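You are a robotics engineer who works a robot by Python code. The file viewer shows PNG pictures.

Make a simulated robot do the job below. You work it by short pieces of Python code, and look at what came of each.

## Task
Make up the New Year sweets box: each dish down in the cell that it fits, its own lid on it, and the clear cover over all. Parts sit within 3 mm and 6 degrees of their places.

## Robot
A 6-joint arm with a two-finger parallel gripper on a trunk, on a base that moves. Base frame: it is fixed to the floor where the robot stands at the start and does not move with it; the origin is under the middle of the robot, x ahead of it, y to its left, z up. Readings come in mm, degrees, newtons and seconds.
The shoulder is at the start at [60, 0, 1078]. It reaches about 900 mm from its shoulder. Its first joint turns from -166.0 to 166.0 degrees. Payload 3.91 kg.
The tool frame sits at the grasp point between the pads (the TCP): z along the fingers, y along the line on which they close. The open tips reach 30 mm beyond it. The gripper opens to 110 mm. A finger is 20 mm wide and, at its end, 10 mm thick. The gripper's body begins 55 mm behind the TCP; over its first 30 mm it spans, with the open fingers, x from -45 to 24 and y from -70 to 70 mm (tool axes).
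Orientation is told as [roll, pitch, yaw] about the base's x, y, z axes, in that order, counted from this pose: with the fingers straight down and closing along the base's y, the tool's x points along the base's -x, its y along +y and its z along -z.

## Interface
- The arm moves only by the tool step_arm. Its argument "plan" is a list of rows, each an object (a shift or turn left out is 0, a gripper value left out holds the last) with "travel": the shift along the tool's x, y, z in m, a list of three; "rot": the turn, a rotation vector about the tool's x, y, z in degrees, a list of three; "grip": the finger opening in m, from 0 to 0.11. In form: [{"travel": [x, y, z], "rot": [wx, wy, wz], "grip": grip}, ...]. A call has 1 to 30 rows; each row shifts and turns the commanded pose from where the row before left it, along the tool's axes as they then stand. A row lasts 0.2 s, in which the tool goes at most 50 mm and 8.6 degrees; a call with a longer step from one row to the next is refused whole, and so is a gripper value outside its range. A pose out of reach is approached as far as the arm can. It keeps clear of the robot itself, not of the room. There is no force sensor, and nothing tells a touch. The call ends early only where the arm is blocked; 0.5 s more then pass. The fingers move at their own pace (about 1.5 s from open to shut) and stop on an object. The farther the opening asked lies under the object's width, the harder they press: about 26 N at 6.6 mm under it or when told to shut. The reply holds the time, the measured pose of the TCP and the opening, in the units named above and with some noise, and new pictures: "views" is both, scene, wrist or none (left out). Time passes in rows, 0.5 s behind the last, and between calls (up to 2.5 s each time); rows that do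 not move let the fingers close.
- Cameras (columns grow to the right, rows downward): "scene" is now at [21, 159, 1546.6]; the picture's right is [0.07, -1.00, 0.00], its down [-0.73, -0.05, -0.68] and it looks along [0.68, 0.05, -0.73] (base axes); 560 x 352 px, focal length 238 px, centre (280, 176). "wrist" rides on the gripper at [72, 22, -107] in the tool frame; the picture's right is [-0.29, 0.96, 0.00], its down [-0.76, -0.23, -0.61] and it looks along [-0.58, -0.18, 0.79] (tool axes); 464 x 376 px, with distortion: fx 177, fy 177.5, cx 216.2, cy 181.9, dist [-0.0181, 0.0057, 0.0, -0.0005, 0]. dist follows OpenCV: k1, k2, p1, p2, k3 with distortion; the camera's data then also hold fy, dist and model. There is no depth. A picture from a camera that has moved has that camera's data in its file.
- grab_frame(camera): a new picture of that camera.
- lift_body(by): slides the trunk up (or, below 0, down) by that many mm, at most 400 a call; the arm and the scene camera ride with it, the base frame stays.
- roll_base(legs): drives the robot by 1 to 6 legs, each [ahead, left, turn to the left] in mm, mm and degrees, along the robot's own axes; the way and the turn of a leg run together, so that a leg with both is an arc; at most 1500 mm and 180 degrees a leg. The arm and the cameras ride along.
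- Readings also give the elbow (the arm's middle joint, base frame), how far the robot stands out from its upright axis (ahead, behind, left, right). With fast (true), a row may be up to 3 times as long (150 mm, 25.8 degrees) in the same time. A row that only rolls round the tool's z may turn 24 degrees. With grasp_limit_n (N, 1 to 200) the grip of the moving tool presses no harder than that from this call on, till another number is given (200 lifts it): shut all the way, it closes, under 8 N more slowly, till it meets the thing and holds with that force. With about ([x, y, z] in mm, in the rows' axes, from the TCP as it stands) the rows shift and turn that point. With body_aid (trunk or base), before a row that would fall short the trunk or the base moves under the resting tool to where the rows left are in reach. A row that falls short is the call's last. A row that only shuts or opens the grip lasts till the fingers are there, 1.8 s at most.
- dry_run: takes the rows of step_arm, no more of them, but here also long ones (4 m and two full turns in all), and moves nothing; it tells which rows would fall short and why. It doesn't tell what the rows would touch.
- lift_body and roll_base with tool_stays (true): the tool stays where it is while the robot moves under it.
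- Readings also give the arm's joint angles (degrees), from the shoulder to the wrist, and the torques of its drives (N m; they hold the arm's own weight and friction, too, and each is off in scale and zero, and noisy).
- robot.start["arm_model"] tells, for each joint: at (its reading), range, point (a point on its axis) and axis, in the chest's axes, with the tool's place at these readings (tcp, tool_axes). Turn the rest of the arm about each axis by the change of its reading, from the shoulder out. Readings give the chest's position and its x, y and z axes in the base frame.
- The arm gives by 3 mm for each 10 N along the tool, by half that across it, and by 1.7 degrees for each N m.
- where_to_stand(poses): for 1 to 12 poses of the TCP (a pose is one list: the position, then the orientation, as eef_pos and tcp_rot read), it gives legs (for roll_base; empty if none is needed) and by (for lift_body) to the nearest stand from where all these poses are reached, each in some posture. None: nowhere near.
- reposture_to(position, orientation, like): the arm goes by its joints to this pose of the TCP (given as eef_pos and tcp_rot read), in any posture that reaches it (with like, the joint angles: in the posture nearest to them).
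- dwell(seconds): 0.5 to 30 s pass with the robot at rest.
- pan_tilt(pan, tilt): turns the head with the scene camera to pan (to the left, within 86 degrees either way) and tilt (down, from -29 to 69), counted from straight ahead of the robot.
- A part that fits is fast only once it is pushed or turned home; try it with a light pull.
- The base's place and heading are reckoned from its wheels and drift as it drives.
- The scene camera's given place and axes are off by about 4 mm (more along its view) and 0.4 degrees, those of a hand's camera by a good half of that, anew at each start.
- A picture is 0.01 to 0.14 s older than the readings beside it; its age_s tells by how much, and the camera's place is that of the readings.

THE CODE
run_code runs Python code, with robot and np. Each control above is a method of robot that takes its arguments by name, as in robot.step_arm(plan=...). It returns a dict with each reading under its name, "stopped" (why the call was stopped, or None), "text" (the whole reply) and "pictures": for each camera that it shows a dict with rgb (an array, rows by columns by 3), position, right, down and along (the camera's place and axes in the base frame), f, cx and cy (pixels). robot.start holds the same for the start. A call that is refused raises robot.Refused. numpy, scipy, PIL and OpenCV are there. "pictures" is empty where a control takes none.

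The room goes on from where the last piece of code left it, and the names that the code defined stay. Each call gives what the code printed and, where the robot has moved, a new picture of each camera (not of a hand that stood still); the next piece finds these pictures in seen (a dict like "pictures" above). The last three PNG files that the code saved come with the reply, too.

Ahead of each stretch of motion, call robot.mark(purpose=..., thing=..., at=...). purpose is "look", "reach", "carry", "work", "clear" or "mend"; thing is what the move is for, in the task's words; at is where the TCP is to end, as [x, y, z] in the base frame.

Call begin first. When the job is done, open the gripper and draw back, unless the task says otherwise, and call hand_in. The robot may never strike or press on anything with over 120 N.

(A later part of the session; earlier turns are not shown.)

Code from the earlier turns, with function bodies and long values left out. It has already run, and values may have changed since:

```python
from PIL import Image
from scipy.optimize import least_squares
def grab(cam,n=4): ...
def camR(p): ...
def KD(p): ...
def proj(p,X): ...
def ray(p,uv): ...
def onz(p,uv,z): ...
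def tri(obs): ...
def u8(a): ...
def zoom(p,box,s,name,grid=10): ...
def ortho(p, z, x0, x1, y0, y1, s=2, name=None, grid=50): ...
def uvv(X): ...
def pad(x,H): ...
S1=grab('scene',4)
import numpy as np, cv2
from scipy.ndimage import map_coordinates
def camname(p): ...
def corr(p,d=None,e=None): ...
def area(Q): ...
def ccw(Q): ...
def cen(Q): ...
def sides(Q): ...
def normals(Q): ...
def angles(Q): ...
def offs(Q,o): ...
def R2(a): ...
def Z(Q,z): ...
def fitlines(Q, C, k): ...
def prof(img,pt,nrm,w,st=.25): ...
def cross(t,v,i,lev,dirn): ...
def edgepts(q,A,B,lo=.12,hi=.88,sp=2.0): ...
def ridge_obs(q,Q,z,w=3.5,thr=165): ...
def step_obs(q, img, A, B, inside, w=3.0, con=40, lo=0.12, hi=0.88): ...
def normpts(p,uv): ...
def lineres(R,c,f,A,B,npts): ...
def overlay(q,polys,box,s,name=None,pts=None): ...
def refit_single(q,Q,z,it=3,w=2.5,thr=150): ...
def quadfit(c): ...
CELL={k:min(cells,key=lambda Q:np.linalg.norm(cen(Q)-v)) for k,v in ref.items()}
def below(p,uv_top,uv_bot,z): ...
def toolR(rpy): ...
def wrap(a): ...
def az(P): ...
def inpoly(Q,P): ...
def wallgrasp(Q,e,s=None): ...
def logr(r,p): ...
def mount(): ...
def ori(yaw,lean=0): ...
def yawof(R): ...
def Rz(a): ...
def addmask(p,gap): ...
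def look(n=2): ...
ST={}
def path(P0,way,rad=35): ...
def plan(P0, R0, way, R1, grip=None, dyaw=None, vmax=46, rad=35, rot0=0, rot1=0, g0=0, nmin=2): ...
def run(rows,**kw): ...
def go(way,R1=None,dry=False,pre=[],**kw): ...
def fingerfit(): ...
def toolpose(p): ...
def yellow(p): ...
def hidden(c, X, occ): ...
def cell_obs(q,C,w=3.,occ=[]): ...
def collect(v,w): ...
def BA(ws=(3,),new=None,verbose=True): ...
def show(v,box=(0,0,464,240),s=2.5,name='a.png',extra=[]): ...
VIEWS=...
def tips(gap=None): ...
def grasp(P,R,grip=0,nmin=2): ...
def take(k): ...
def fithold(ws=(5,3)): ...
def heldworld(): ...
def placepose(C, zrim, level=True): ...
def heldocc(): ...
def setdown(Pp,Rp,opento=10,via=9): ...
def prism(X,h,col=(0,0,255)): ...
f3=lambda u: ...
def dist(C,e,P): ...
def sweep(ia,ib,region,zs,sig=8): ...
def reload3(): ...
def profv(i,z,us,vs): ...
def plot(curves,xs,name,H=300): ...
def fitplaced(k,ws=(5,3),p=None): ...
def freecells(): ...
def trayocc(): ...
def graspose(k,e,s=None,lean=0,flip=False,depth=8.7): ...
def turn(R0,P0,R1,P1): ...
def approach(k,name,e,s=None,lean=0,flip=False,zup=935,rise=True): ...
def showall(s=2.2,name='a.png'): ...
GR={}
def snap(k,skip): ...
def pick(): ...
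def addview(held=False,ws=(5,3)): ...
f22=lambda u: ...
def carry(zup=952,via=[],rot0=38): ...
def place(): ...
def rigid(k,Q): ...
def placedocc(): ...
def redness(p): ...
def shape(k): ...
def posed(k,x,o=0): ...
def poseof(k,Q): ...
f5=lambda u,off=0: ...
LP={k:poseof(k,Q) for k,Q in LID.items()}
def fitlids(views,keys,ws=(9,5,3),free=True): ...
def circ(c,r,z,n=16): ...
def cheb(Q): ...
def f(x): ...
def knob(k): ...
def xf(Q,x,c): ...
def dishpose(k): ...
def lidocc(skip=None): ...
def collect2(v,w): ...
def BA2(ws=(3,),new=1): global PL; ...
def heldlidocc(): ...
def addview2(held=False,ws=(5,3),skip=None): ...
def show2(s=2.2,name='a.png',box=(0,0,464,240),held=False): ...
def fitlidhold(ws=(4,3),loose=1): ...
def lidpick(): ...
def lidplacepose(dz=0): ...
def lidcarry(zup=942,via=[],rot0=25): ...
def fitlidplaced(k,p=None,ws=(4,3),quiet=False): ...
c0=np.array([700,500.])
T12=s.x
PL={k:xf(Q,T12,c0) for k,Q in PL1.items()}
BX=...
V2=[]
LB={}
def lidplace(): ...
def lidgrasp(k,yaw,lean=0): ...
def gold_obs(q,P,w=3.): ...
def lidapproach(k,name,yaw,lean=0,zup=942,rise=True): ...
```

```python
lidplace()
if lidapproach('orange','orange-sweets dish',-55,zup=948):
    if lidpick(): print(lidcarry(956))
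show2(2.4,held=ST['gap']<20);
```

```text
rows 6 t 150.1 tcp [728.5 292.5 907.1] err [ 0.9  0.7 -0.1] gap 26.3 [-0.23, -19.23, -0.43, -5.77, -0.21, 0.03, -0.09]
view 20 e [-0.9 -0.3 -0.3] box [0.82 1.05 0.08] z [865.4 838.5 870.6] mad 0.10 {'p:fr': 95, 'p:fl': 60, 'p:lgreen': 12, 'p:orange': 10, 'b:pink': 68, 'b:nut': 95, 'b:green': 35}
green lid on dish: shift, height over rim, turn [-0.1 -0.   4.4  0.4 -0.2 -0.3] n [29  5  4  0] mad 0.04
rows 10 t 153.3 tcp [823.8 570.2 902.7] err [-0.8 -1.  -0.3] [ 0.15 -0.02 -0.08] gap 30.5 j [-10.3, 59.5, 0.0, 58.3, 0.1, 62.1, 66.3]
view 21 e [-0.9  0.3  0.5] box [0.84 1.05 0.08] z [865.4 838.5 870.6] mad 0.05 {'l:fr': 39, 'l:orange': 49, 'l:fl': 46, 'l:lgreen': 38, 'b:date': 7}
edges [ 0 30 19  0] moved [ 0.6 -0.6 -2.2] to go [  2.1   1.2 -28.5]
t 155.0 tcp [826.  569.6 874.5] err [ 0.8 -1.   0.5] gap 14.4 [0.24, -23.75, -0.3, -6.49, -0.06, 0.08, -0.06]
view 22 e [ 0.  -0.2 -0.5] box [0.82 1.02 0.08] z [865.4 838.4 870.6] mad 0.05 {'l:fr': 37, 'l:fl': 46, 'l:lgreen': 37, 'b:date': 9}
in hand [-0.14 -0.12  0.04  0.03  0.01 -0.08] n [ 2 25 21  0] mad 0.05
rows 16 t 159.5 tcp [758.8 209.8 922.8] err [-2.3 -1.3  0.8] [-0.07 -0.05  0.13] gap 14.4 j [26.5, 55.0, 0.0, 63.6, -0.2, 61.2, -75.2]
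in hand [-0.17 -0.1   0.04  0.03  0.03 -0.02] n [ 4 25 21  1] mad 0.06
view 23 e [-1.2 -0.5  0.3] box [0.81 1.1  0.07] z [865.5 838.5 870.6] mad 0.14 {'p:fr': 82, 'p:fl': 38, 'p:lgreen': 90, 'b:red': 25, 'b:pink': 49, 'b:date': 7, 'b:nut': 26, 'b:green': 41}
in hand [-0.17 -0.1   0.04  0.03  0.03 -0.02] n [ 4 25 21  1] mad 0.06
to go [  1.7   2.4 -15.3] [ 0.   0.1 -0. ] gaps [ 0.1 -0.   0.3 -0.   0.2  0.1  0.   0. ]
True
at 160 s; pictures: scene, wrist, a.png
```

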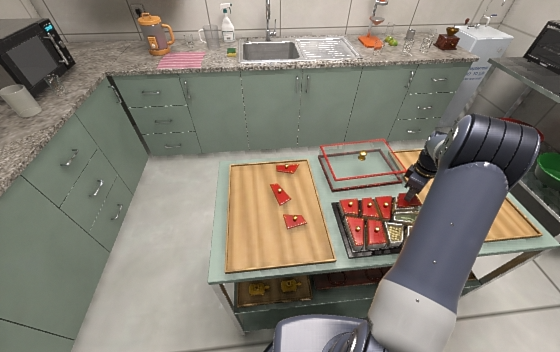

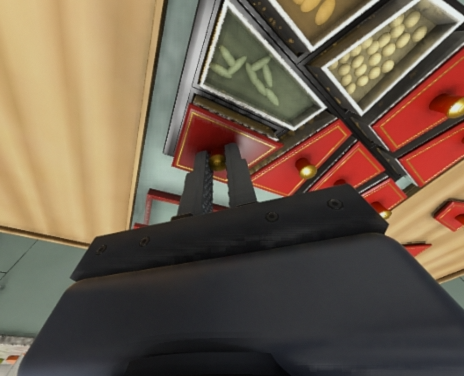

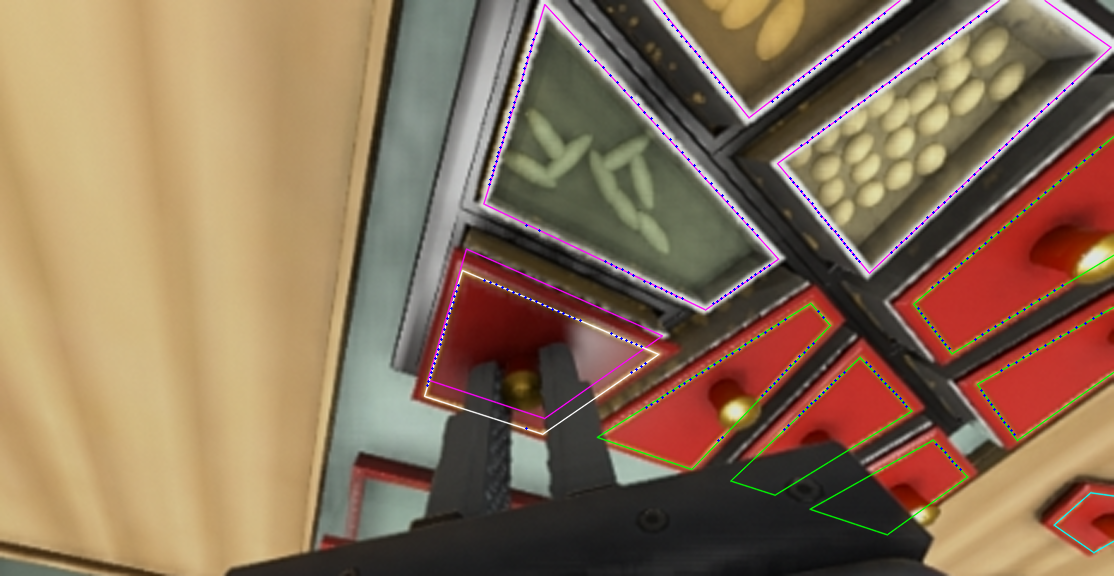

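```python
lidplace()
if lidapproach('fl','yellow-sweets dish',47,lean=-11,zup=950):
    if lidpick(): print(lidcarry(956,rot0=40))
show2(2.4,held=ST['gap']<20);
```

```text
rows 6 t 161.1 tcp [761.8 211.9 905.6] err [ 0.8  0.7 -0.8] gap 26.2 [0.19, -22.75, -0.34, -6.05, -0.09, 0.02, 0.01]
view 24 e [ 0.7 -0.3  0.1] box [0.84 1.06 0.07] z [865.5 838.4 870.6] mad 0.14 {'p:fr': 73, 'p:fl': 25, 'p:lgreen': 100, 'b:red': 16, 'b:pink': 39, 'b:date': 9, 'b:nut': 23, 'b:green': 36, 'b:orange': 54}
orange lid on dish: shift, height over rim, turn [-0.   0.8  4.7 -0.5 -0.4 -0.2] n [ 1 25 22  5] mad 0.04
rows 14 t 164.8 tcp [912.7 640.1 904.4] err [-1.4 -1.8  0.1] [-0.11 -0.07 -0.11] gap 30.9 j [-13.2, 72.1, 0.0, 32.6, 6.3, 65.9, -34.9]
view 25 e [-0.6  0.7  0.8] box [0.82 1.08 0.07] z [865.5 838.5 870.6] mad 0.03 {'l:fl': 45, 'l:lgreen': 26}
edges [ 0 26 19  0] moved [-0.2  0.   0. ] to go [  0.    1.8 -29. ]
t 167.0 tcp [914.9 640.9 875.9] err [ 1.  -1.   0.5] gap 14.5 [-0.84, -24.26, -0.71, -6.73, 0.08, 0.02, 0.04]
view 26 e [ 0.1 -0.2 -0.2] box [0.82 1.08 0.07] z [865.5 838.5 870.6] mad 0.04 {'l:lgreen': 28}
in hand [-0.05 -1.59 -0.03  0.    0.01  0.01] n [ 0 16 21  0] mad 0.03
rows 26 t 173.3 tcp [643.3 201.4 922.2] err [ 3.1  4.9 -0.8] [-0.31 -0.   -0.09] gap 14.5 j [29.2, 44.2, 0.0, 85.9, -13.8, 53.0, 111.5]
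in hand [ 0.03 -1.56 -0.01 -0.01  0.    0.05] n [ 0 16 22  9] mad 0.03
view 27 e [ 0.  -0.4 -0.5] box [0.79 1.05 0.07] z [865.5 838.5 870.6] mad 0.14 {'p:fr': 100, 'p:lgreen': 104, 'b:pink': 63, 'b:green': 10, 'b:orange': 21}
in hand [ 0.03 -1.56 -0.01 -0.01  0.    0.05] n [ 0 16 22  9] mad 0.03
to go [ -3.8  -5.3 -14.2] [ 0.3 -0.   0.1] gaps [ 0.1  0.   0.  -0.  -0.  -0.1  0.   0. ]
False
at 173 s; pictures: scene, wrist, a.png
```

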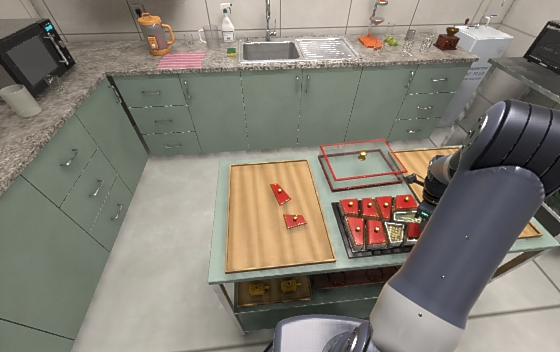

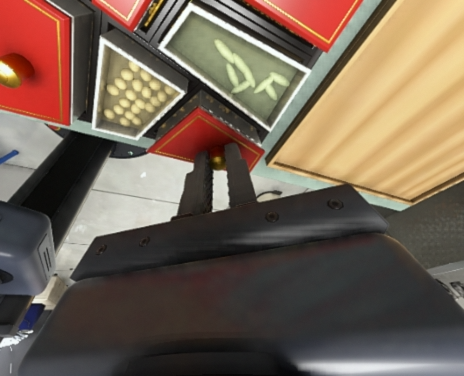

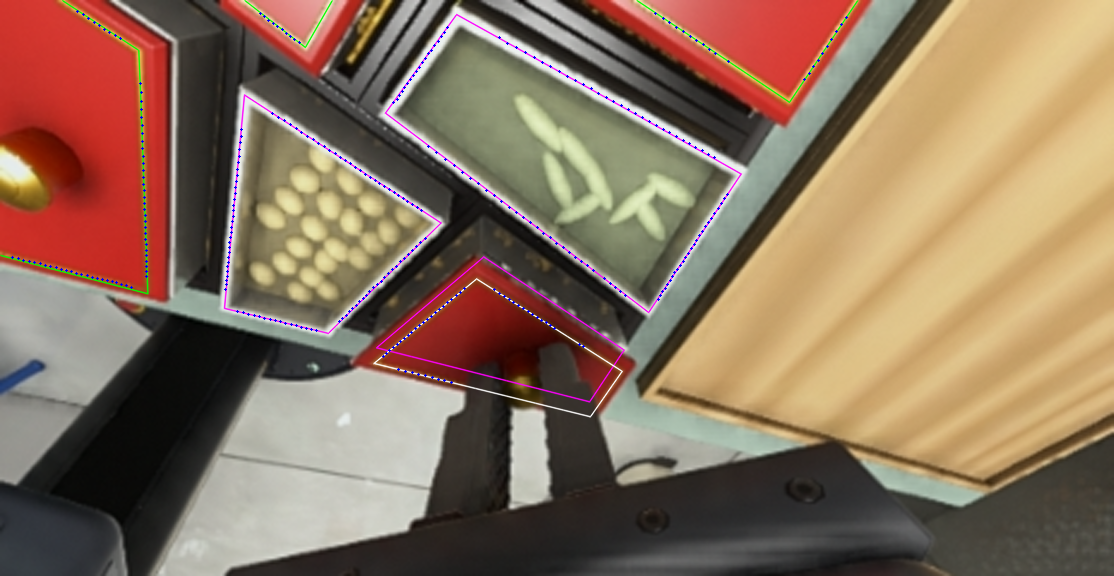

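```python
def lidplace(via=9):
    k=GR['k']; Pp,Rp,g=lidplacepose(-.6); setdown(Pp,Rp,opento=26,via=via); LB[k]=dishpose(k); addview2(ws=(3,)); fitlidplaced(k)
lidplace(11); a=show2(2,None,box=(100,40,340,220))
if lidapproach('lgreen','light-green-sweets dish',-65,zup=948):
    if lidpick(): print(lidcarry(956))
b=show2(2,None,held=ST['gap']<20)
Image.fromarray(np.hstack([pad(a,480),b])).save('a.png')
```

```text
rows 6 t 174.8 tcp [639.6 195.3 908.1] err [-0.5 -1.2  0.7] gap 25.3 [-0.16, -18.02, -0.24, -5.69, -0.15, 0.21, 0.05]
view 28 e [-0.5 -0.5 -0.2] box [0.77 1.01 0.06] z [865.6 838.5 870.6] mad 0.13 {'p:fr': 105, 'p:lgreen': 94, 'b:pink': 33, 'b:orange': 6, 'b:fl': 44}
fl lid on dish: shift, height over rim, turn [-0.6 -0.7  4.1  0.1  0.2 -0.3] n [ 0 15 22  7] mad 0.03
rows 14 t 178.6 tcp [780.4 660.8 905.1] err [-2.6 -1.3  2.1] [ 0.2   0.08 -0.27] gap 30.4 j [-20.3, 57.1, 0.0, 62.8, 0.3, 60.1, 86.4]
view 29 e [-0.4 -0.5 -0.3] box [0.78 1.   0.06] z [865.6 838.5 870.6] mad 0.06 {'l:fr': 32, 'l:lgreen': 27}
edges [ 0 25  1  1] moved [ 0.1 -0.1 -0. ] to go [  3.2   0.7 -31. ]
at 179 s; pictures: scene, wrist, a.png
```

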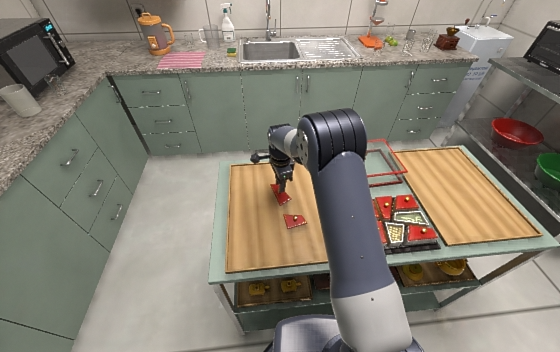

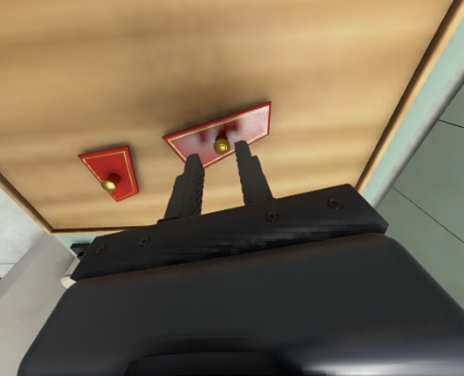

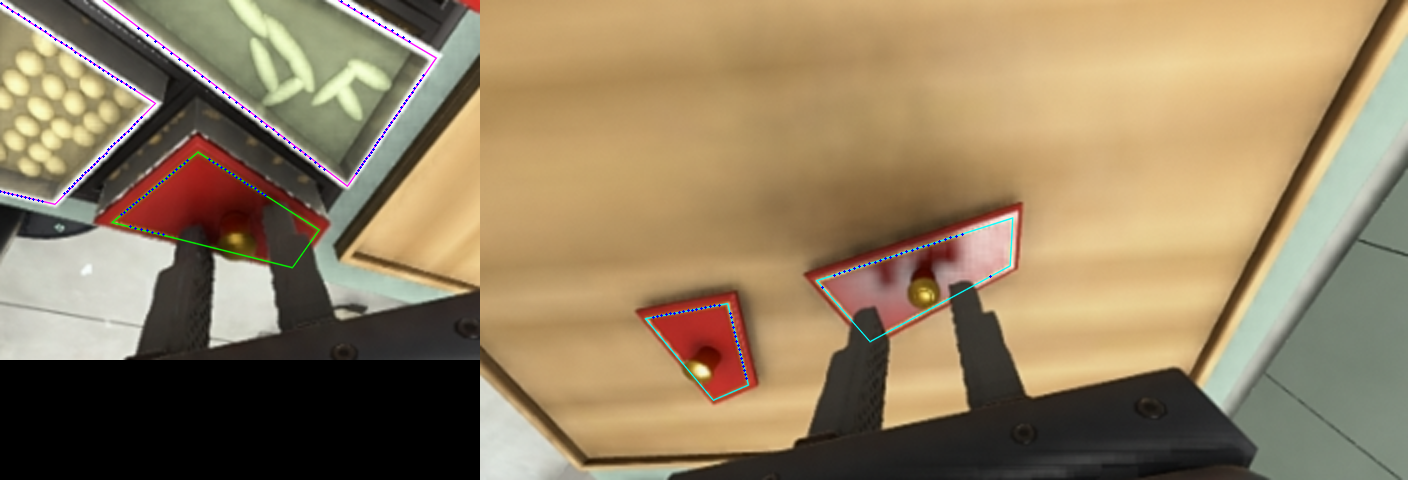

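```python
ok=lidpick(); print(ok)
if 9<ST['gap']<19: print(lidcarry(956))
show2(2.6,held=True);
```

```text
t 180.4 tcp [783.  660.8 873.6] err [-0.1 -1.3 -0.4] gap 14.8 [-0.12, -23.49, -0.31, -6.27, -0.09, 0.1, -0.07]
view 30 e [ 0.3 -0.8  0.1] box [0.77 0.99 0.06] z [865.6 838.5 870.6] mad 0.06 {'l:fr': 37}
in hand [-0.94 -0.53  0.02  0.01 -0.   -0.  ] n [ 9 30  1  0] mad 0.05
True
rows 14 t 184.4 tcp [696.3 212.4 922. ] err [-0.4 -1.3  1.9] [-0.19 -0.12 -0.04] gap 14.8 j [29.3, 47.8, 0.0, 78.0, 0.1, 54.0, -23.7]
in hand [-1.06 -0.39  0.17 -0.04 -0.01 -0.04] n [ 8 30  7  0] mad 0.07
view 31 e [ 0.8 -0.8  0.1] box [0.78 0.94 0.06] z [865.6 838.5 870.7] mad 0.12 {'p:fr': 77, 'b:pink': 29, 'b:date': 52, 'b:nut': 76, 'b:green': 68, 'b:fl': 103}
in hand [-1.06 -0.39  0.17 -0.04 -0.01 -0.04] n [ 8 30  7  0] mad 0.07
to go [  0.5   0.2 -16.1] [ 0.2  0.1 -0. ] gaps [ 0.1  0.   0.1 -0.2  0.2 -0.1  0.1 -0.1]
True
at 184 s; pictures: scene, wrist, a.png
```

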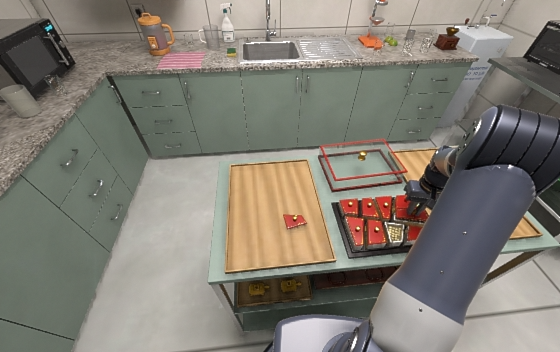

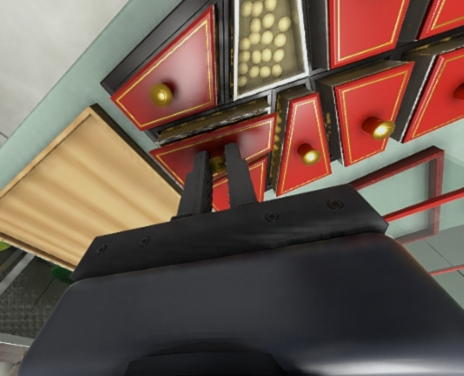

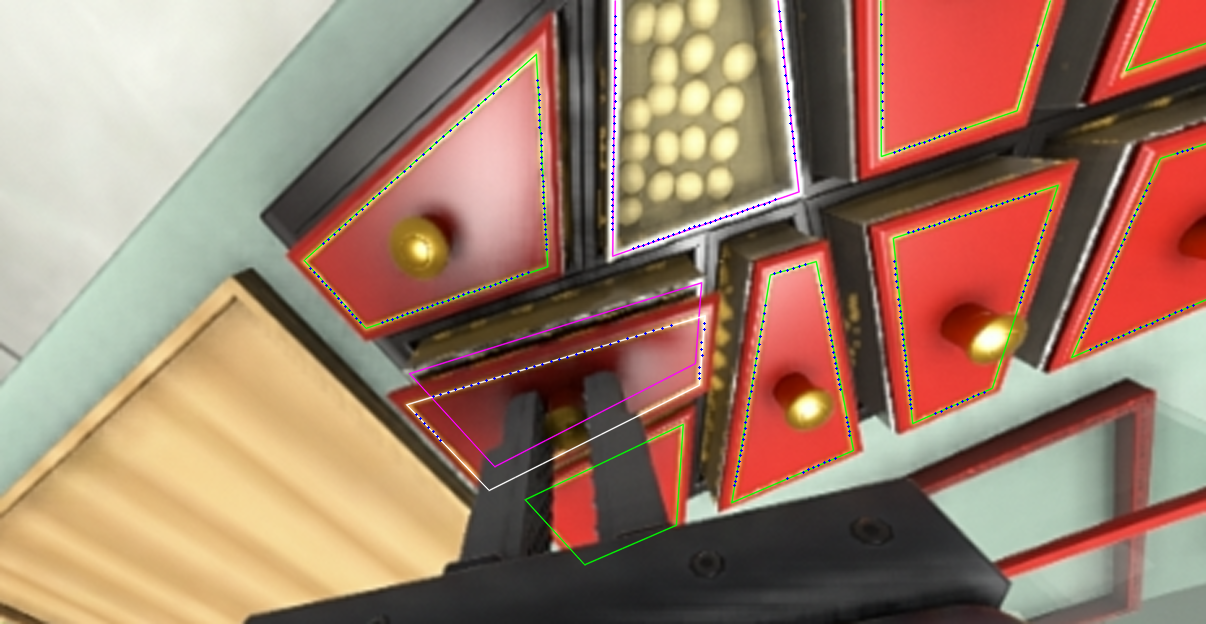

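```python
lidplace()
ok=lidapproach('fr','pale-seed dish',60,zup=946)
if ok:
    if lidpick(): print(lidcarry(954))
show2(2.4,held=ST['gap']<20);
```

```text
rows 6 t 185.9 tcp [696.1 213.7 905.1] err [-0.4  0.1  0.4] gap 25.5 [0.66, -19.68, -0.41, -5.07, -0.21, 0.07, -0.02]
view 32 e [ 0.3 -0.5  0. ] box [0.78 0.92 0.05] z [865.6 838.6 870.7] mad 0.10 {'p:fr': 76, 'b:pink': 40, 'b:date': 38, 'b:nut': 89, 'b:green': 55, 'b:orange': 12, 'b:fl': 105, 'b:lgreen': 42}
lgreen lid on dish: shift, height over rim, turn [-0.2 -0.9  4.7 -1.4  0.3 -0.4] n [ 8 30  5  1] mad 0.06
rows 12 t 189.4 tcp [668.  594.9 902.9] err [ 2.2 -3.3 -0.1] [-0.27 -0.2  -0.17] gap 30.6 j [-18.2, 42.9, 0.0, 92.6, -0.4, 44.5, -40.4]
view 33 e [0.4 0.5 0.4] box [0.78 0.91 0.05] z [865.6 838.5 870.7] mad 0.09 {'l:fr': 41}
edges [26 12  0  3] moved [-0.  -0.1  0. ] to go [ -2.5   2.5 -28.9]
t 191.1 tcp [663.8 599.6 872.5] err [-2.   1.4 -1.6] gap 14.7 [0.82, -16.72, -0.63, -4.89, -0.25, 0.12, -0.05]
view 34 e [0. 0. 0.] box [0.78 0.91 0.05] z [865.6 838.5 870.7] mad 0.00 {}
in hand [ 0.01  2.21  0.06 -0.02  0.01 -0.01] n [26 13  1  0] mad 0.05
rows 17 t 195.6 tcp [633.9 275.3 919.1] err [ 1.5  0.9 -0.5] [-0.03  0.22  0.19] gap 14.7 j [25.9, 38.9, 0.0, 96.1, -0.1, 45.2, 26.6]
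in hand [ 0.06  2.24  0.09 -0.04  0.04 -0.14] n [26 13  3  0] mad 0.05
view 35 e [ 0.1 -0.2 -1.4] box [0.79 0.86 0.05] z [865.5 838.5 870.6] mad 0.15 {'b:red': 11, 'b:pink': 60, 'b:date': 30, 'b:nut': 93, 'b:green': 55}
in hand [ 0.06  2.24  0.09 -0.04  0.04 -0.14] n [26 13  3  0] mad 0.05
to go [ -1.2  -2.  -15.4] [-0.  -0.2 -0.3] gaps [0.1 0.1 0.1 0.  0.1 0.  0.1 0.1]
True
at 196 s; pictures: scene, wrist, a.png
```

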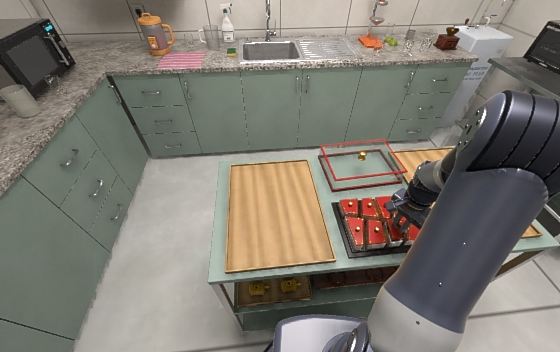

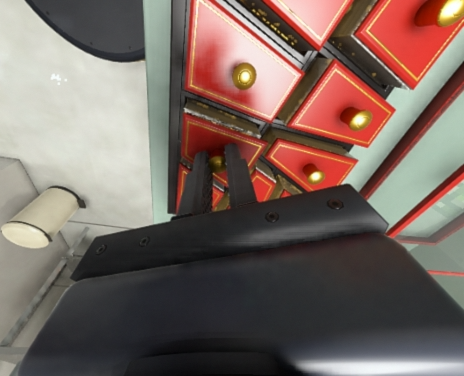

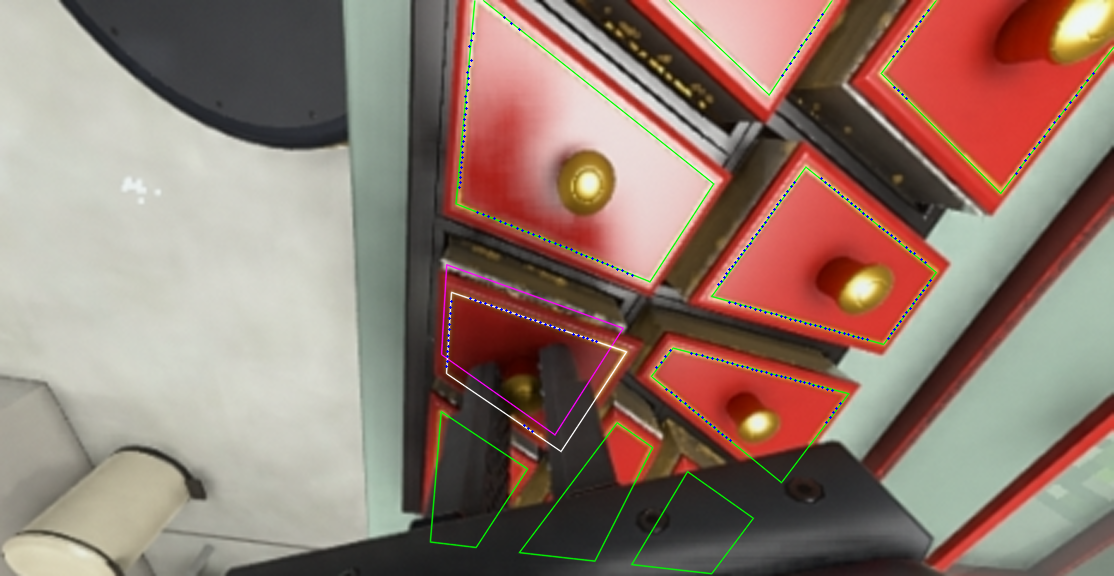

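```python
lidplace()
S8=grab('scene',4)
ims=[overlay(corr(p),[],box,s) for p,box,s in[(V2[11]['p'],(280,70,464,290),3),(V2[19]['p'],(280,0,464,220),3),(VIEWS[37]['p'],(0,100,184,320),3)]]
Image.fromarray(np.hstack(ims)).save('a.png')
zoom(S8,(310,130,420,200),10,'b.png',10);
```

```text
rows 6 t 197.0 tcp [632.9 273.9 904.4] err [ 0.5 -0.4  0.4] gap 24.9 [0.33, -15.32, -0.28, -4.16, -0.14, 0.11, -0.03]
view 36 e [ 0.7 -0.1 -0.8] box [0.77 0.82 0.05] z [865.5 838.5 870.6] mad 0.11 {'b:red': 8, 'b:pink': 73, 'b:date': 8, 'b:nut': 90, 'b:green': 46, 'b:fl': 3, 'b:fr': 43}
fr lid on dish: shift, height over rim, turn [-0.1 -0.4  4.2 -0.2  0.3 -0.5] n [21 13  8  0] mad 0.03
at 197 s; pictures: scene, wrist, a.png, b.png
```

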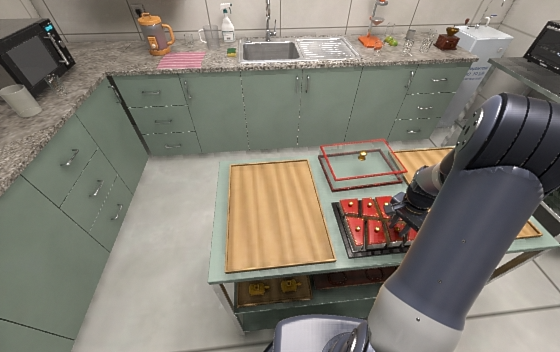

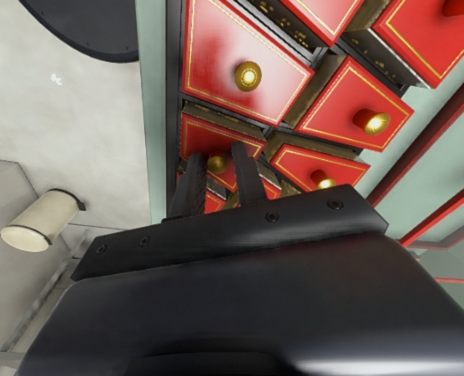

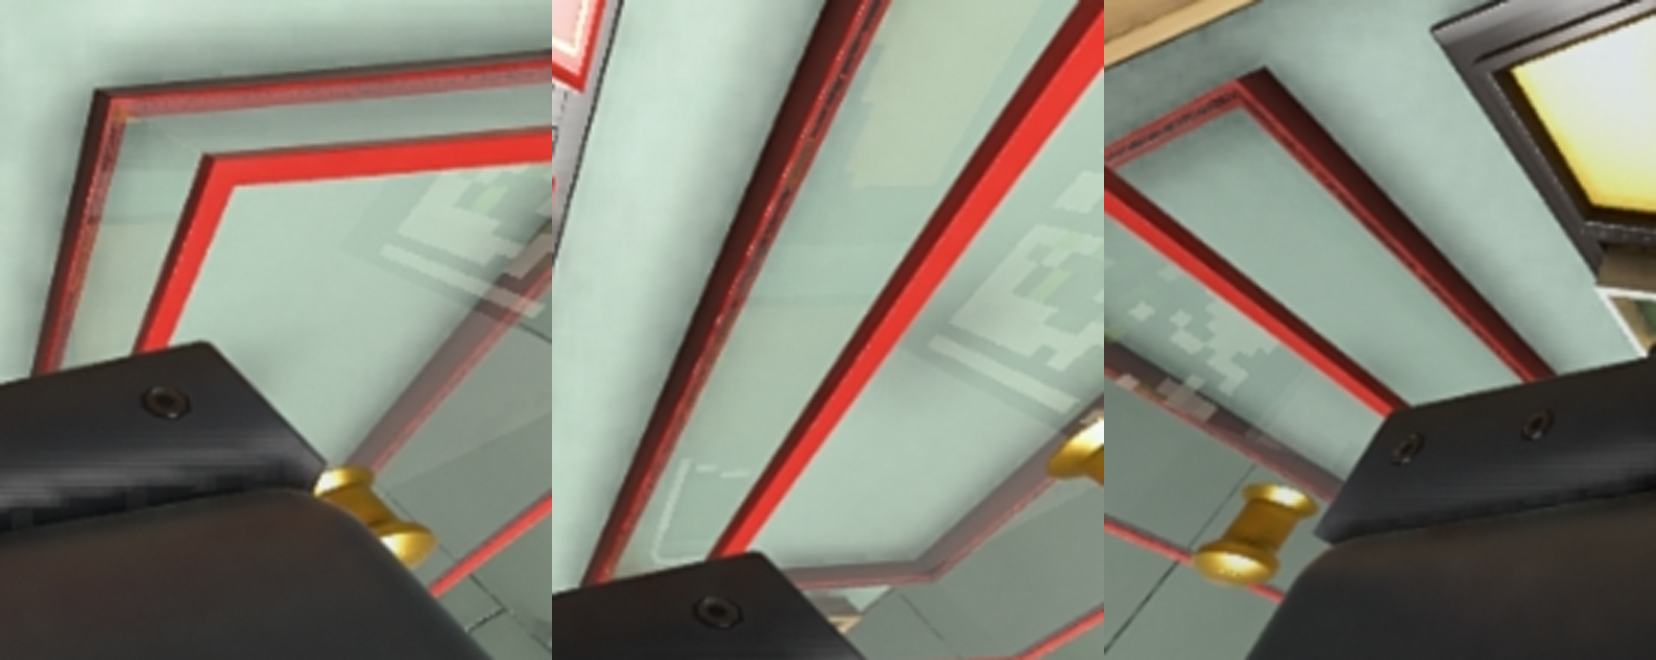

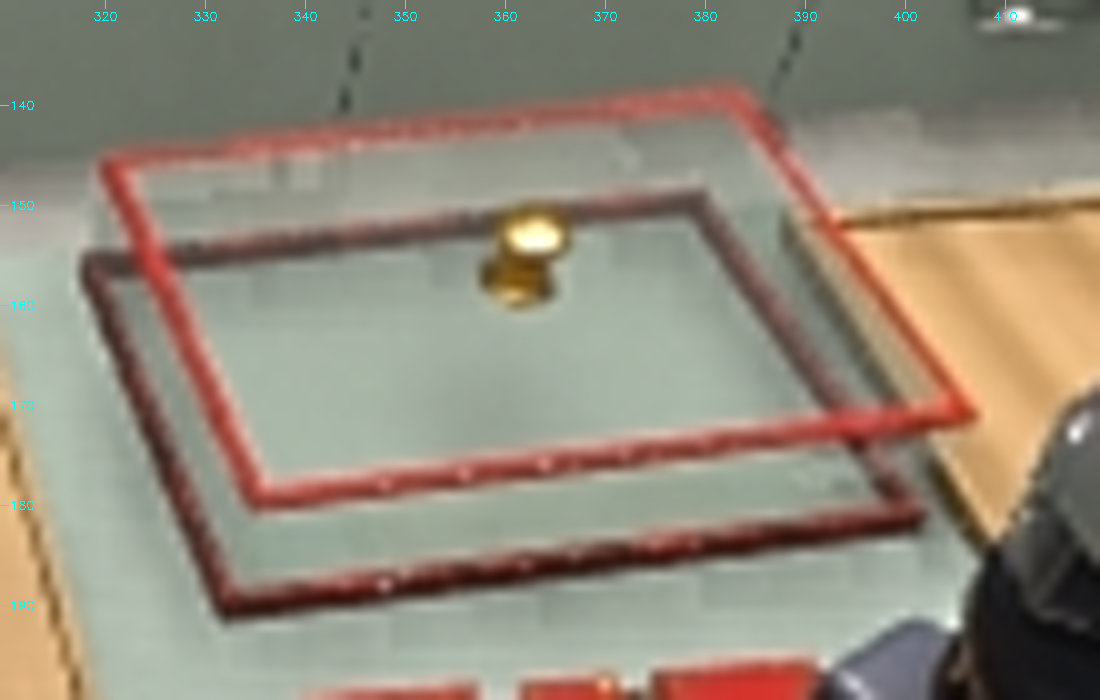

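```python
def to2(q):
    q=dict(q); xy=xf(xf(q['position'][:2],T12,c0),BX['x'],BX['c']); q['position']=np.r_[xy,q['position'][2]+.2]; R=Rz(T12[2]+BX['x'][2])
    for k in('right','down','along'): q[k]=R@q[k]
    return q
c1=lambda i:to2(corr(VIEWS[i]['p'])); c2=lambda i:corr(V2[i]['p'])
def px(u,s,o=(0,0),off=0): return (np.array(u,float)-[off,0]+.5)/s-.5+o
def rect(x,a,b): return np.array([[-a,b],[-a,-b],[a,-b],[a,b]])@R2(x[2]).T+x[:2]   # NL,NR,FR,FL
qs8=corr(S8); qs1=to2(corr(S1))
ob=[(c2(11),'b0',0,px((95,90),3,(280,70)),1),(c2(11),'b1',0,px((107,97),3,(280,70)),1),(c2(11),'t',0,px((210,157),3,(280,70)),1),(c2(11),'ti',0,px((233,185),3,(280,70)),1),
(c1(37),'b0',1,px((1266,67),3,(0,100),1104),1),(c1(37),'b1',1,px((1240,86),3,(0,100),1104),1),
(c1(27),'t',1,px((130,372),2.2),1),(c1(27),'ti',1,px((130,347),2.2),1),(c1(27),'b0',1,px((227,341),2.2),1),(c1(27),'b0',2,px((546,43),2.2),.5),
(c1(10),'b0',0,px((803,448),5,(270,0)),1),(c1(10),'b1',0,px((862,460),5,(270,0)),1),
(qs8,'t',3,px((100,156),10,(310,130)),.7),(qs8,'t',2,px((748,88),10,(310,130)),.7),(qs8,'t',1,px((977,413),10,(310,130)),.7),(qs8,'t',0,px((252,510),10,(310,130)),.7),(qs8,'b0',0,px((222,620),10,(310,130)),.7),(qs8,'b0',1,px((925,523),10,(310,130)),.7)]
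def cpt(x,t,i):
    a,b,zt,z0,z1,w,db=x[3:10]
    return {'t':np.r_[rect(x,a,b)[i],zt],'ti':np.r_[rect(x,a-w,b-w)[i],zt],'b0':np.r_[rect(x,a+db,b+db)[i],z0],'b1':np.r_[rect(x,a+db,b+db)[i],z1]}[t]
s=least_squares(lambda x:np.concatenate([w*(proj(q,cpt(x,t,i))[0]-u) for q,t,i,u,w in ob]),[945,330,10,100,145,890,822,832,8,0],loss='soft_l1'); CV=s.x; print(CV.round(1)); print(s.fun.round(1))
for q,u in[(c1(37),px((1234,562),3,(0,100),1104)),(c1(37),px((1279,498),3,(0,100),1104))]:
    s2=least_squares(lambda z:proj(q,np.r_[CV[:2],z])[0]-u,[910.]); print('knob z',s2.x.round(1),s2.fun.round(1))
def covpolys(x):
    return [(np.array([cpt(x,t,i) for i in range(4)]),col) for t,col in(('t',(0,255,255)),('ti',(0,255,255)),('b0',(255,255,0)),('b1',(0,0,255)))]+[(circ(x,15,x[5]+3),(0,255,0)),(circ(x,15,x[5]+32),(0,255,0)),(circ(x,9,x[5]+15),(0,255,0))]
ims=[overlay(q,covpolys(CV),box,3) for q,box in[(c2(11),(280,70,464,290)),(c2(19),(280,0,464,220)),(c1(37),(0,100,184,320))]]
Image.fromarray(np.hstack(ims)).save('a.png')
```

```text
[953.3 341.6  14.2 102.1 145.6 887.7 822.6 834.7   7.8   1.7]
[ 0.3  0.   1.5  0.6  0.1  0.5 -1.3  0.2  0.2  0.8  0.1 -1.5  0.8  0.3
 -1.9 -0.1  3.5 -1.1  0.2  0.2  1.2 -0.2 -0.  -0.7  0.2  0.  -0.6  0.3
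  0.   0.6 -0.1 -0.2 -0.2  0.1 -0.4  0.9]
knob z [915.1] [1.  0.7]
knob z [888.1] [1.1 0.8]
at 197 s; pictures: a.png
```

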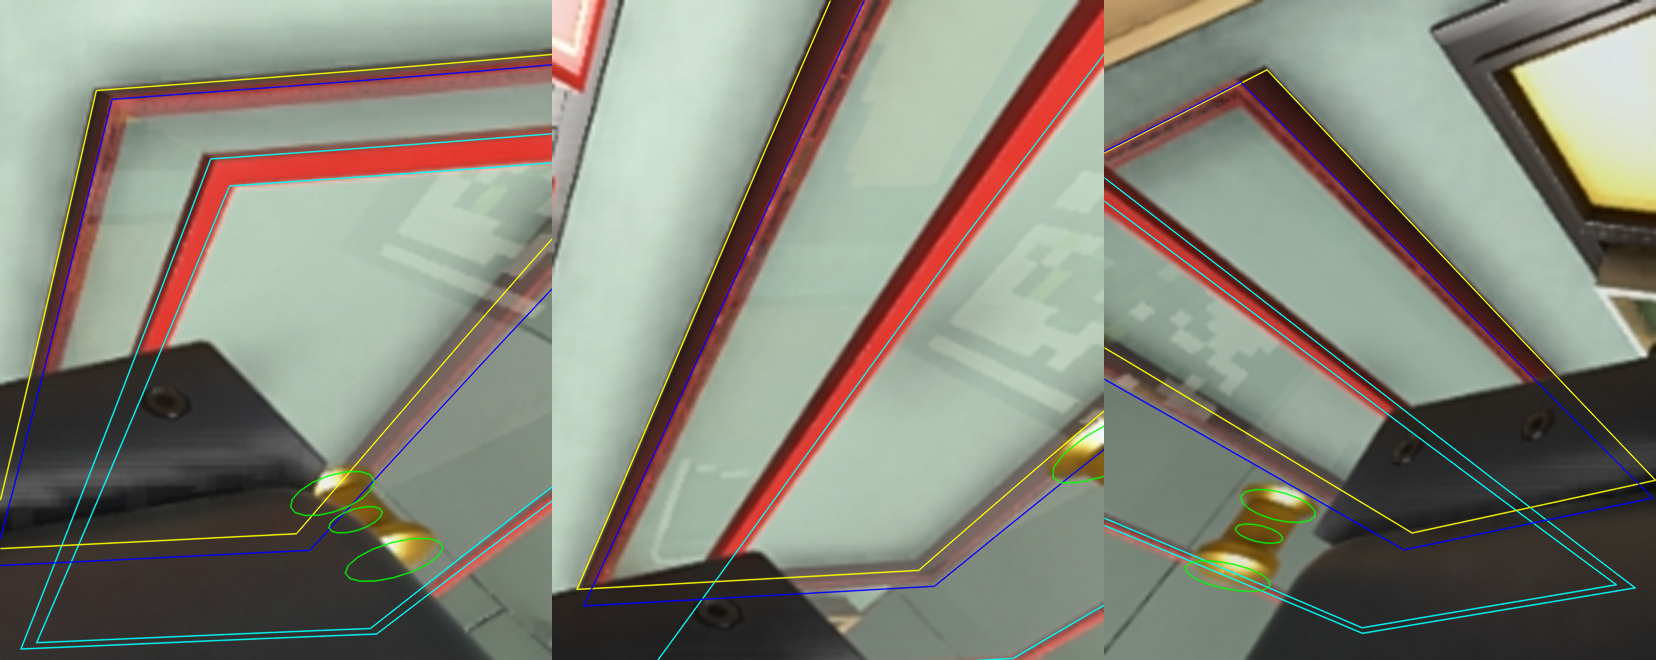

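```python
def ringedges(q,x,a,b,zlo,zhi,outer):
    # silhouette lines of one side of a rectangular ring; gives (i,top?) ; bright side is outward if outer
    Q=rect(x,a,b); Q=Q if area(Q)>0 else Q; n=normals(Q); out=[]
    for i in range(4):
        cam_out=(q['position'][:2]-Q[i])@n[i]>0
        out.append((i,cam_out!=outer))
    return out
CM=dict(x=CV[:3].copy(),a=102.1,b=145.6,w=7.8,zt=887.7,t=4.,z0=822.6,z1=834.7,db=1.7,wb=7.)
names=['a','b','w','zt','t','z0','z1','db','wb']
def rings(M): return {'to':(M['a'],M['b'],M['zt']-M['t'],M['zt'],True),'ti':(M['a']-M['w'],M['b']-M['w'],M['zt']-M['t'],M['zt'],False),'bo':(M['a']+M['db'],M['b']+M['db'],M['z0'],M['z1'],True),'bi':(M['a']+M['db']-M['wb'],M['b']+M['db']-M['wb'],M['z0'],M['z1'],False)}
def ringobs(q,x,R_,w,occ=[],test=None):
    res=[]; G=q['rgb'][...,1]
    for nm,(a,b,zlo,zhi,outer) in R_.items():
        Q=rect(x,a,b); n=normals(Q)
        for i,top in ringedges(q,x,a,b,zlo,zhi,outer):
            z=zhi if top else zlo; A,B=Z(Q[[i,(i+1)%4]],z); ins=np.r_[(A+B)[:2]/2+n[i]*2000*(1 if outer else -1),z]
            for part in((.04,.35),(.35,.65),(.65,.96)):
                o=step_obs(q,G,A,B,ins,w,45,*part)
                if len(o):
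                    X=onz(q,o,z); ob=proj(q,X+np.r_[n[i],0]*(1 if outer else -1)); d=ob-o; d/=np.linalg.norm(d,axis=1)[:,None]
                    col=np.array([map_coordinates(q['rgb'][...,c],[(o+2.5*d)[:,1],(o+2.5*d)[:,0]],order=1,mode='nearest') for c in range(3)]).T
                    m=(col[:,1]>col[:,0]+2)&(col[:,1]>90)&np.array([not hidden(q['position'],P,occ) for P in X])
                    if m.sum()>1: res.append((nm,i,top,normpts(q,o[m]),o[m]))
    return res
def ringres(q,x,R_,obs,dp=0):
    R=camR(q); out=[]
    for nm,i,top,N,_ in obs:
        a,b,zlo,zhi,outer=R_[nm]; P=Z(rect(x,a,b),zhi if top else zlo); out.append(lineres(R,q['position']+dp,177,P[i],P[(i+1)%4],N))
    return np.concatenate(out) if out else np.zeros(0)
Q2=[c2(i) for i in(3,4,7,11,12,15,16,19,20,23,24,31,32,35,36)]; Q1=[c1(i) for i in(10,21,22,25,27,28,35,37,38,39,41,42)]
for w in(4,2.5,2):
    obs=[ringobs(q,CM['x'],rings(CM),w) for q in Q2+Q1]
    def un(y): M=dict(zip(names,y[3:12])); M['x']=y[:3]; return M
    y0=np.r_[CM['x'],[CM[k] for k in names],0,0,0]
    def f(y):
        M=un(y); R_=rings(M); return np.concatenate([ringres(q,M['x'],R_,o,y[12:15]*(j>=len(Q2))) for j,(q,o) in enumerate(zip(Q2+Q1,obs))]+[y[12:15]*2])
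    s=least_squares(f,y0,loss='cauchy',f_scale=.5); CM=un(s.x); print({k:np.round(v,1).tolist() for k,v in CM.items()},s.x[12:].round(1),len(s.fun),'mad %.2f'%np.median(abs(s.fun)))
from collections import Counter
print(Counter((o[0],o[1]) for ob_ in obs for o in ob_ for _ in o[3]))
# box
allc=np.vstack([xf(xf(CELL[c],T12,c0),BX['x'],BX['c']) for c in CELL if c!='E']+[offs(PL['red'],2.3)]); rr=cv2.minAreaRect(allc.astype(np.float32)); print(rr)
BM=np.r_[rr[0],11.2,105,148,822.6,832]
QB=[c2(i) for i in(3,4,7,8,11,12,23,24,31,32,35,36)]; QA=[c1(i) for i in(6,7,9,10,13,14,17,18,21,22,25,29,30,37,38)]
for w in(6,3,2):
    obsb=[ringobs(q,BM[:3],{'o':(*BM[3:7],True)},w) for q in QB+QA]
    s=least_squares(lambda y:np.concatenate([ringres(q,y[:3],{'o':(*y[3:7],True)},o,y[7:10]*(j>=len(QB))) for j,(q,o) in enumerate(zip(QB+QA,obsb))]+[y[7:10]*2]),np.r_[BM,0,0,0],loss='cauchy',f_scale=.5); BM=s.x[:7]; print(s.x.round(1),len(s.fun),'mad %.2f'%np.median(abs(s.fun)))
print(Counter((o[1],o[2]) for ob_ in obsb for o in ob_ for _ in o[3]))
L=(allc-BM[:2])@R2(BM[2]); print('cells in box frame',L.min(0).round(1),L.max(0).round(1))
```

```text
{'a': 102.0, 'b': 146.8, 'w': 7.7, 'zt': 889.3, 't': 4.8, 'z0': 820.6, 'z1': 833.5, 'db': 1.5, 'wb': 7.3, 'x': [953.8, 341.9, 14.6]} [ 0.3 -0.   0. ] 4053 mad 0.17
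{'a': 102.0, 'b': 146.8, 'w': 7.7, 'zt': 889.3, 't': 4.8, 'z0': 820.6, 'z1': 833.5, 'db': 1.5, 'wb': 7.3, 'x': [953.8, 341.9, 14.6]} [ 0.3 -0.   0. ] 4054 mad 0.16
{'a': 102.0, 'b': 146.8, 'w': 7.7, 'zt': 889.3, 't': 4.8, 'z0': 820.6, 'z1': 833.5, 'db': 1.5, 'wb': 7.3, 'x': [953.8, 341.9, 14.6]} [ 0.3 -0.   0. ] 4021 mad 0.16
Counter({('bo', 0): 828, ('bi', 0): 602, ('bi', 2): 356, ('bo', 3): 347, ('to', 0): 345, ('bo', 1): 276, ('bi', 3): 265, ('ti', 0): 184, ('to', 1): 175, ('ti', 1): 144, ('bi', 1): 134, ('ti', 2): 106, ('ti', 3): 85, ('bo', 2): 76, ('to', 3): 74, ('to', 2): 21})
((683.86865234375, 295.2498779296875), (179.1410675048828, 268.74090576171875), 11.375082015991211)
[ 6.843e+02  2.947e+02  1.140e+01  1.078e+02  1.531e+02  8.264e+02
  8.306e+02 -2.000e-01 -2.000e-01  2.000e-01] 2837 mad 0.20
[ 6.843e+02  2.947e+02  1.140e+01  1.077e+02  1.531e+02  8.263e+02
  8.306e+02 -2.000e-01 -2.000e-01  1.000e-01] 2982 mad 0.20
[ 6.843e+02  2.947e+02  1.140e+01  1.077e+02  1.531e+02  8.263e+02
  8.306e+02 -2.000e-01 -2.000e-01  1.000e-01] 2950 mad 0.19
Counter({(0, np.True_): 727, (1, np.True_): 567, (2, np.True_): 445, (3, np.True_): 409, (3, np.False_): 358, (0, np.False_): 275, (1, np.False_): 166})
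cells in box frame [ -89.8 -133.8] [ 89.3 135. ]
at 197 s; pictures: none, as the robot has not moved
```

```python
def covgrasp(yaw=-5,lean=-13):
    R=ori(yaw,lean); c=np.r_[CM['x'][:2],CM['zt']+25]; d=(25-9.5)/np.cos(np.radians(lean)); return c+R[:,2]*(d-30),R
G,R=covgrasp(); print(G,np.linalg.norm(G-R[:,2]*205+[0,0,85]-[252.5,452.6,1077]))
robot.mark(purpose='reach',thing='clear cover',at=G.round(1).tolist())
go([np.r_[ST['P'][:2],950],np.r_[G[:2]-[25,0],972],G+[0,0,35]],R,grip=46,g0=22,rot0=18,rad=[18,12])
p=ST['p']
def fitcoverview(p,ws=(5,3,2)):
    # pose of this picture from the cover's frames (cover model fixed)
    e=p.get('e',np.zeros(6)).copy()
    for w in ws:
        o=ringobs(corr(p,None,e),CM['x'],rings(CM),w)
        s=least_squares(lambda e:np.r_[ringres(corr(p,None,e),CM['x'],rings(CM),o),e/[1,1,1,.08,.08,.08]*.7],e,loss='cauchy',f_scale=.6); e=s.x
    p['e']=e; ST['P'],ST['R']=toolpose(p); print('e',e.round(2),'mad %.2f'%np.median(abs(s.fun)),dict(Counter((q[0],q[1]) for q in o for _ in q[3]))); return o
o=fitcoverview(p); print((G-ST['P']).round(1))
def covP(M,dz=0): return [(Z(rect(M['x'],a,b),z+dz),col) for (a,b,zl,zh,_),col in zip(rings(M).values(),[(0,255,255),(0,255,255),(255,255,0),(0,0,255)]) for z in(zh,)]
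overlay(corr(p),covP(CM)+[(circ(CM['x'],14,CM['zt']+27),(0,255,0)),(circ(CM['x'],14,CM['zt']+1),(0,255,0))],(0,0,464,260),3,'a.png',pts=np.vstack([q[4] for q in o]));
```

```text
[950.66940982 342.19483756 928.00036572] 674.6472338883356
rows 10 t 199.5 tcp [949.9 343.1 962.6] err [-0.8  0.9 -0.4] [0.02 0.01 0.43] gap 45.4 j [10.3, 69.9, 0.0, 27.2, 1.1, 69.8, -5.1]
e [-0.4  -3.43  0.19 -0.66 -0.05  0.05] mad 0.49 {('to', 0): 31, ('to', 2): 42, ('to', 3): 29, ('ti', 0): 8, ('ti', 2): 54, ('ti', 3): 48, ('bo', 1): 18, ('bo', 2): 56, ('bo', 3): 42, ('bi', 0): 12, ('bi', 1): 42, ('bi', 2): 60, ('bi', 3): 36}
[  2.   -1.  -32.9]
at 199 s; pictures: scene, wrist, a.png
```

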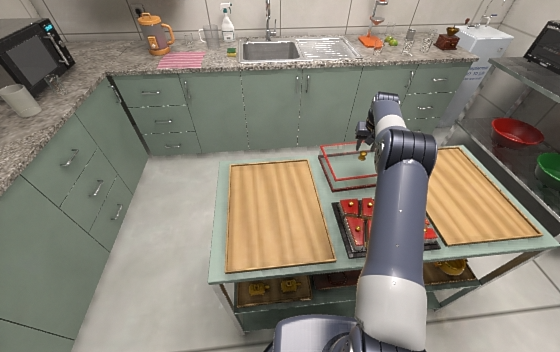

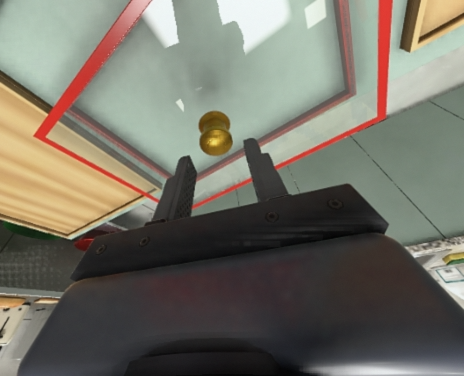

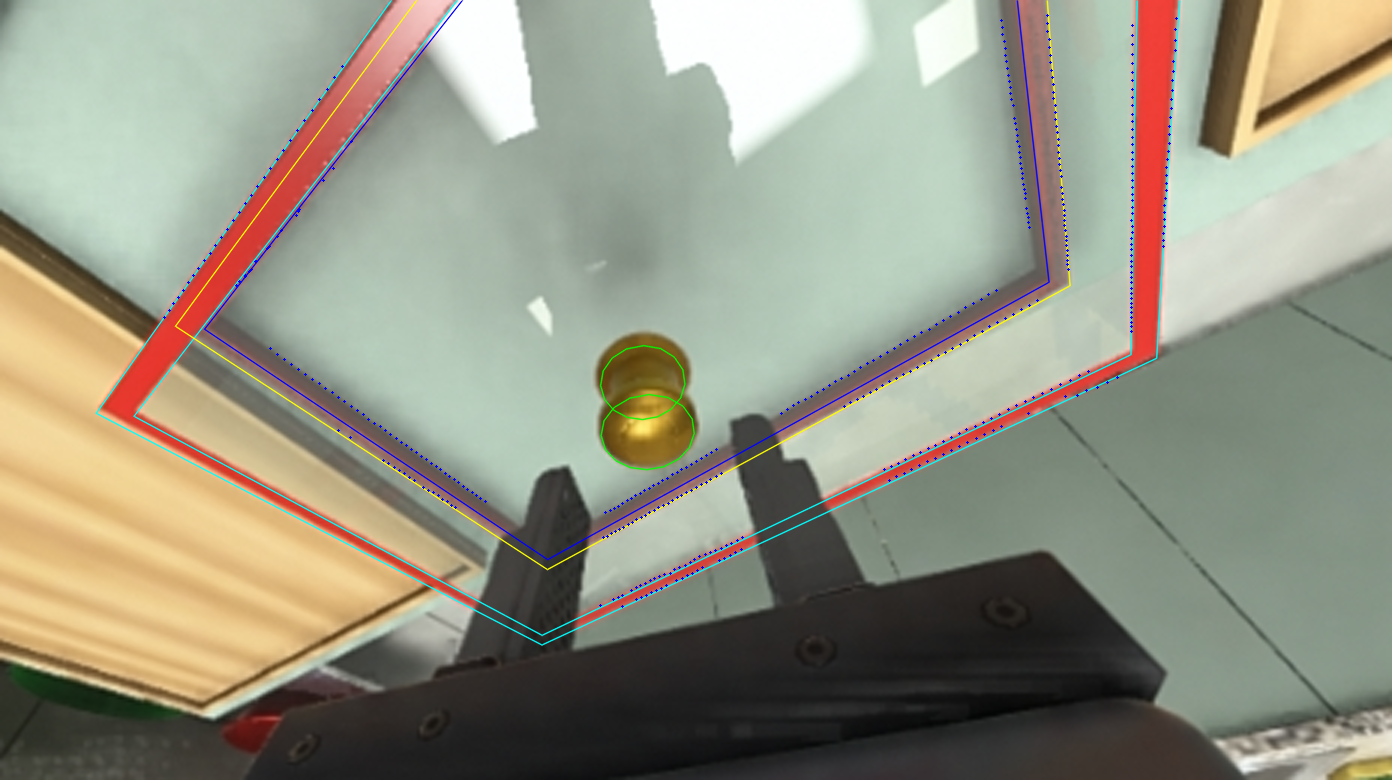

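```python
pC=ST['p']; pC['e']=np.zeros(6)
for w in(5,3,2):
    obs=[ringobs(q,CM['x'],rings(CM),min(w,2.5)) for q in Q2+Q1]; oc=ringobs(corr(pC),CM['x'],rings(CM),w)
    y0=np.r_[CM['x'],[CM[k] for k in names],0,0,0,pC['e']]
    def f(y):
        M=un(y); R_=rings(M); return np.concatenate([.45*ringres(q,M['x'],R_,o,y[12:15]*(j>=len(Q2))) for j,(q,o) in enumerate(zip(Q2+Q1,obs))]+[ringres(corr(pC,None,y[15:]),M['x'],R_,oc),y[12:15]*2])
    def g_(y): r=f(y); return np.r_[np.sign(r)*np.sqrt(np.log1p((r/.4)**2))*.4,y[15:]/[.7,.7,.7,.07,.07,.07]*.6]
    s=least_squares(g_,y0); CM=un(s.x); pC['e']=s.x[15:]
    rc=ringres(corr(pC),CM['x'],rings(CM),oc)
    print({k:np.round(v,1).tolist() for k,v in CM.items()},s.x[12:].round(2),'mad %.2f this %.2f'%(np.median(abs(s.fun)),np.median(abs(rc))))
print([(o[0],o[1],round(float(np.median(ringres(corr(pC),CM['x'],rings(CM),[o]))),2)) for o in oc])
ST['P'],ST['R']=toolpose(pC)
overlay(corr(pC),covP(CM)+[(circ(CM['x'],14.5,CM['zt']+26),(0,255,0)),(circ(CM['x'],15,CM['zt']-1),(0,255,0))],(0,0,464,260),3,'a.png',pts=np.vstack([q[4] for q in oc]));
```

```text
{'a': 101.8, 'b': 146.8, 'w': 7.8, 'zt': 889.1, 't': 4.5, 'z0': 820.8, 'z1': 833.6, 'db': 1.4, 'wb': 7.0, 'x': [953.6, 341.8, 14.6]} [ 0.37 -0.11  0.01 -1.05 -0.49  0.62 -0.06 -0.04  0.03] mad 0.11 this 0.40
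{'a': 101.7, 'b': 146.8, 'w': 7.8, 'zt': 889.1, 't': 4.5, 'z0': 820.8, 'z1': 833.7, 'db': 1.4, 'wb': 6.9, 'x': [953.6, 341.8, 14.6]} [ 0.37 -0.1   0.01 -1.05 -0.47  0.63 -0.06 -0.05  0.03] mad 0.11 this 0.37
{'a': 101.7, 'b': 146.8, 'w': 7.7, 'zt': 889.1, 't': 4.6, 'z0': 820.8, 'z1': 833.7, 'db': 1.5, 'wb': 6.9, 'x': [953.5, 341.8, 14.6]} [ 0.35 -0.08  0.02 -1.03 -0.5   0.68 -0.05 -0.04  0.02] mad 0.10 this 0.37
[('to', 0, 0.07), ('to', 0, -0.09), ('to', 2, -0.3), ('to', 2, -0.33), ('to', 2, -0.41), ('to', 3, -0.18), ('to', 3, -0.07), ('ti', 0, -1.19), ('ti', 0, -0.8), ('ti', 2, 1.81), ('ti', 2, 2.06), ('ti', 2, 2.89), ('ti', 3, 3.24), ('ti', 3, 3.6), ('bo', 1, -0.49), ('bo', 1, -0.4), ('bo', 2, -0.45), ('bo', 2, -0.41), ('bo', 2, -0.28), ('bo', 3, -0.07), ('bo', 3, -0.15), ('bi', 0, 0.48), ('bi', 1, 0.3), ('bi', 1, 0.29), ('bi', 1, 0.29), ('bi', 2, 0.2), ('bi', 2, 0.25), ('bi', 2, 0.34), ('bi', 3, 0.53), ('bi', 3, 0.48)]
at 199 s; pictures: a.png
```

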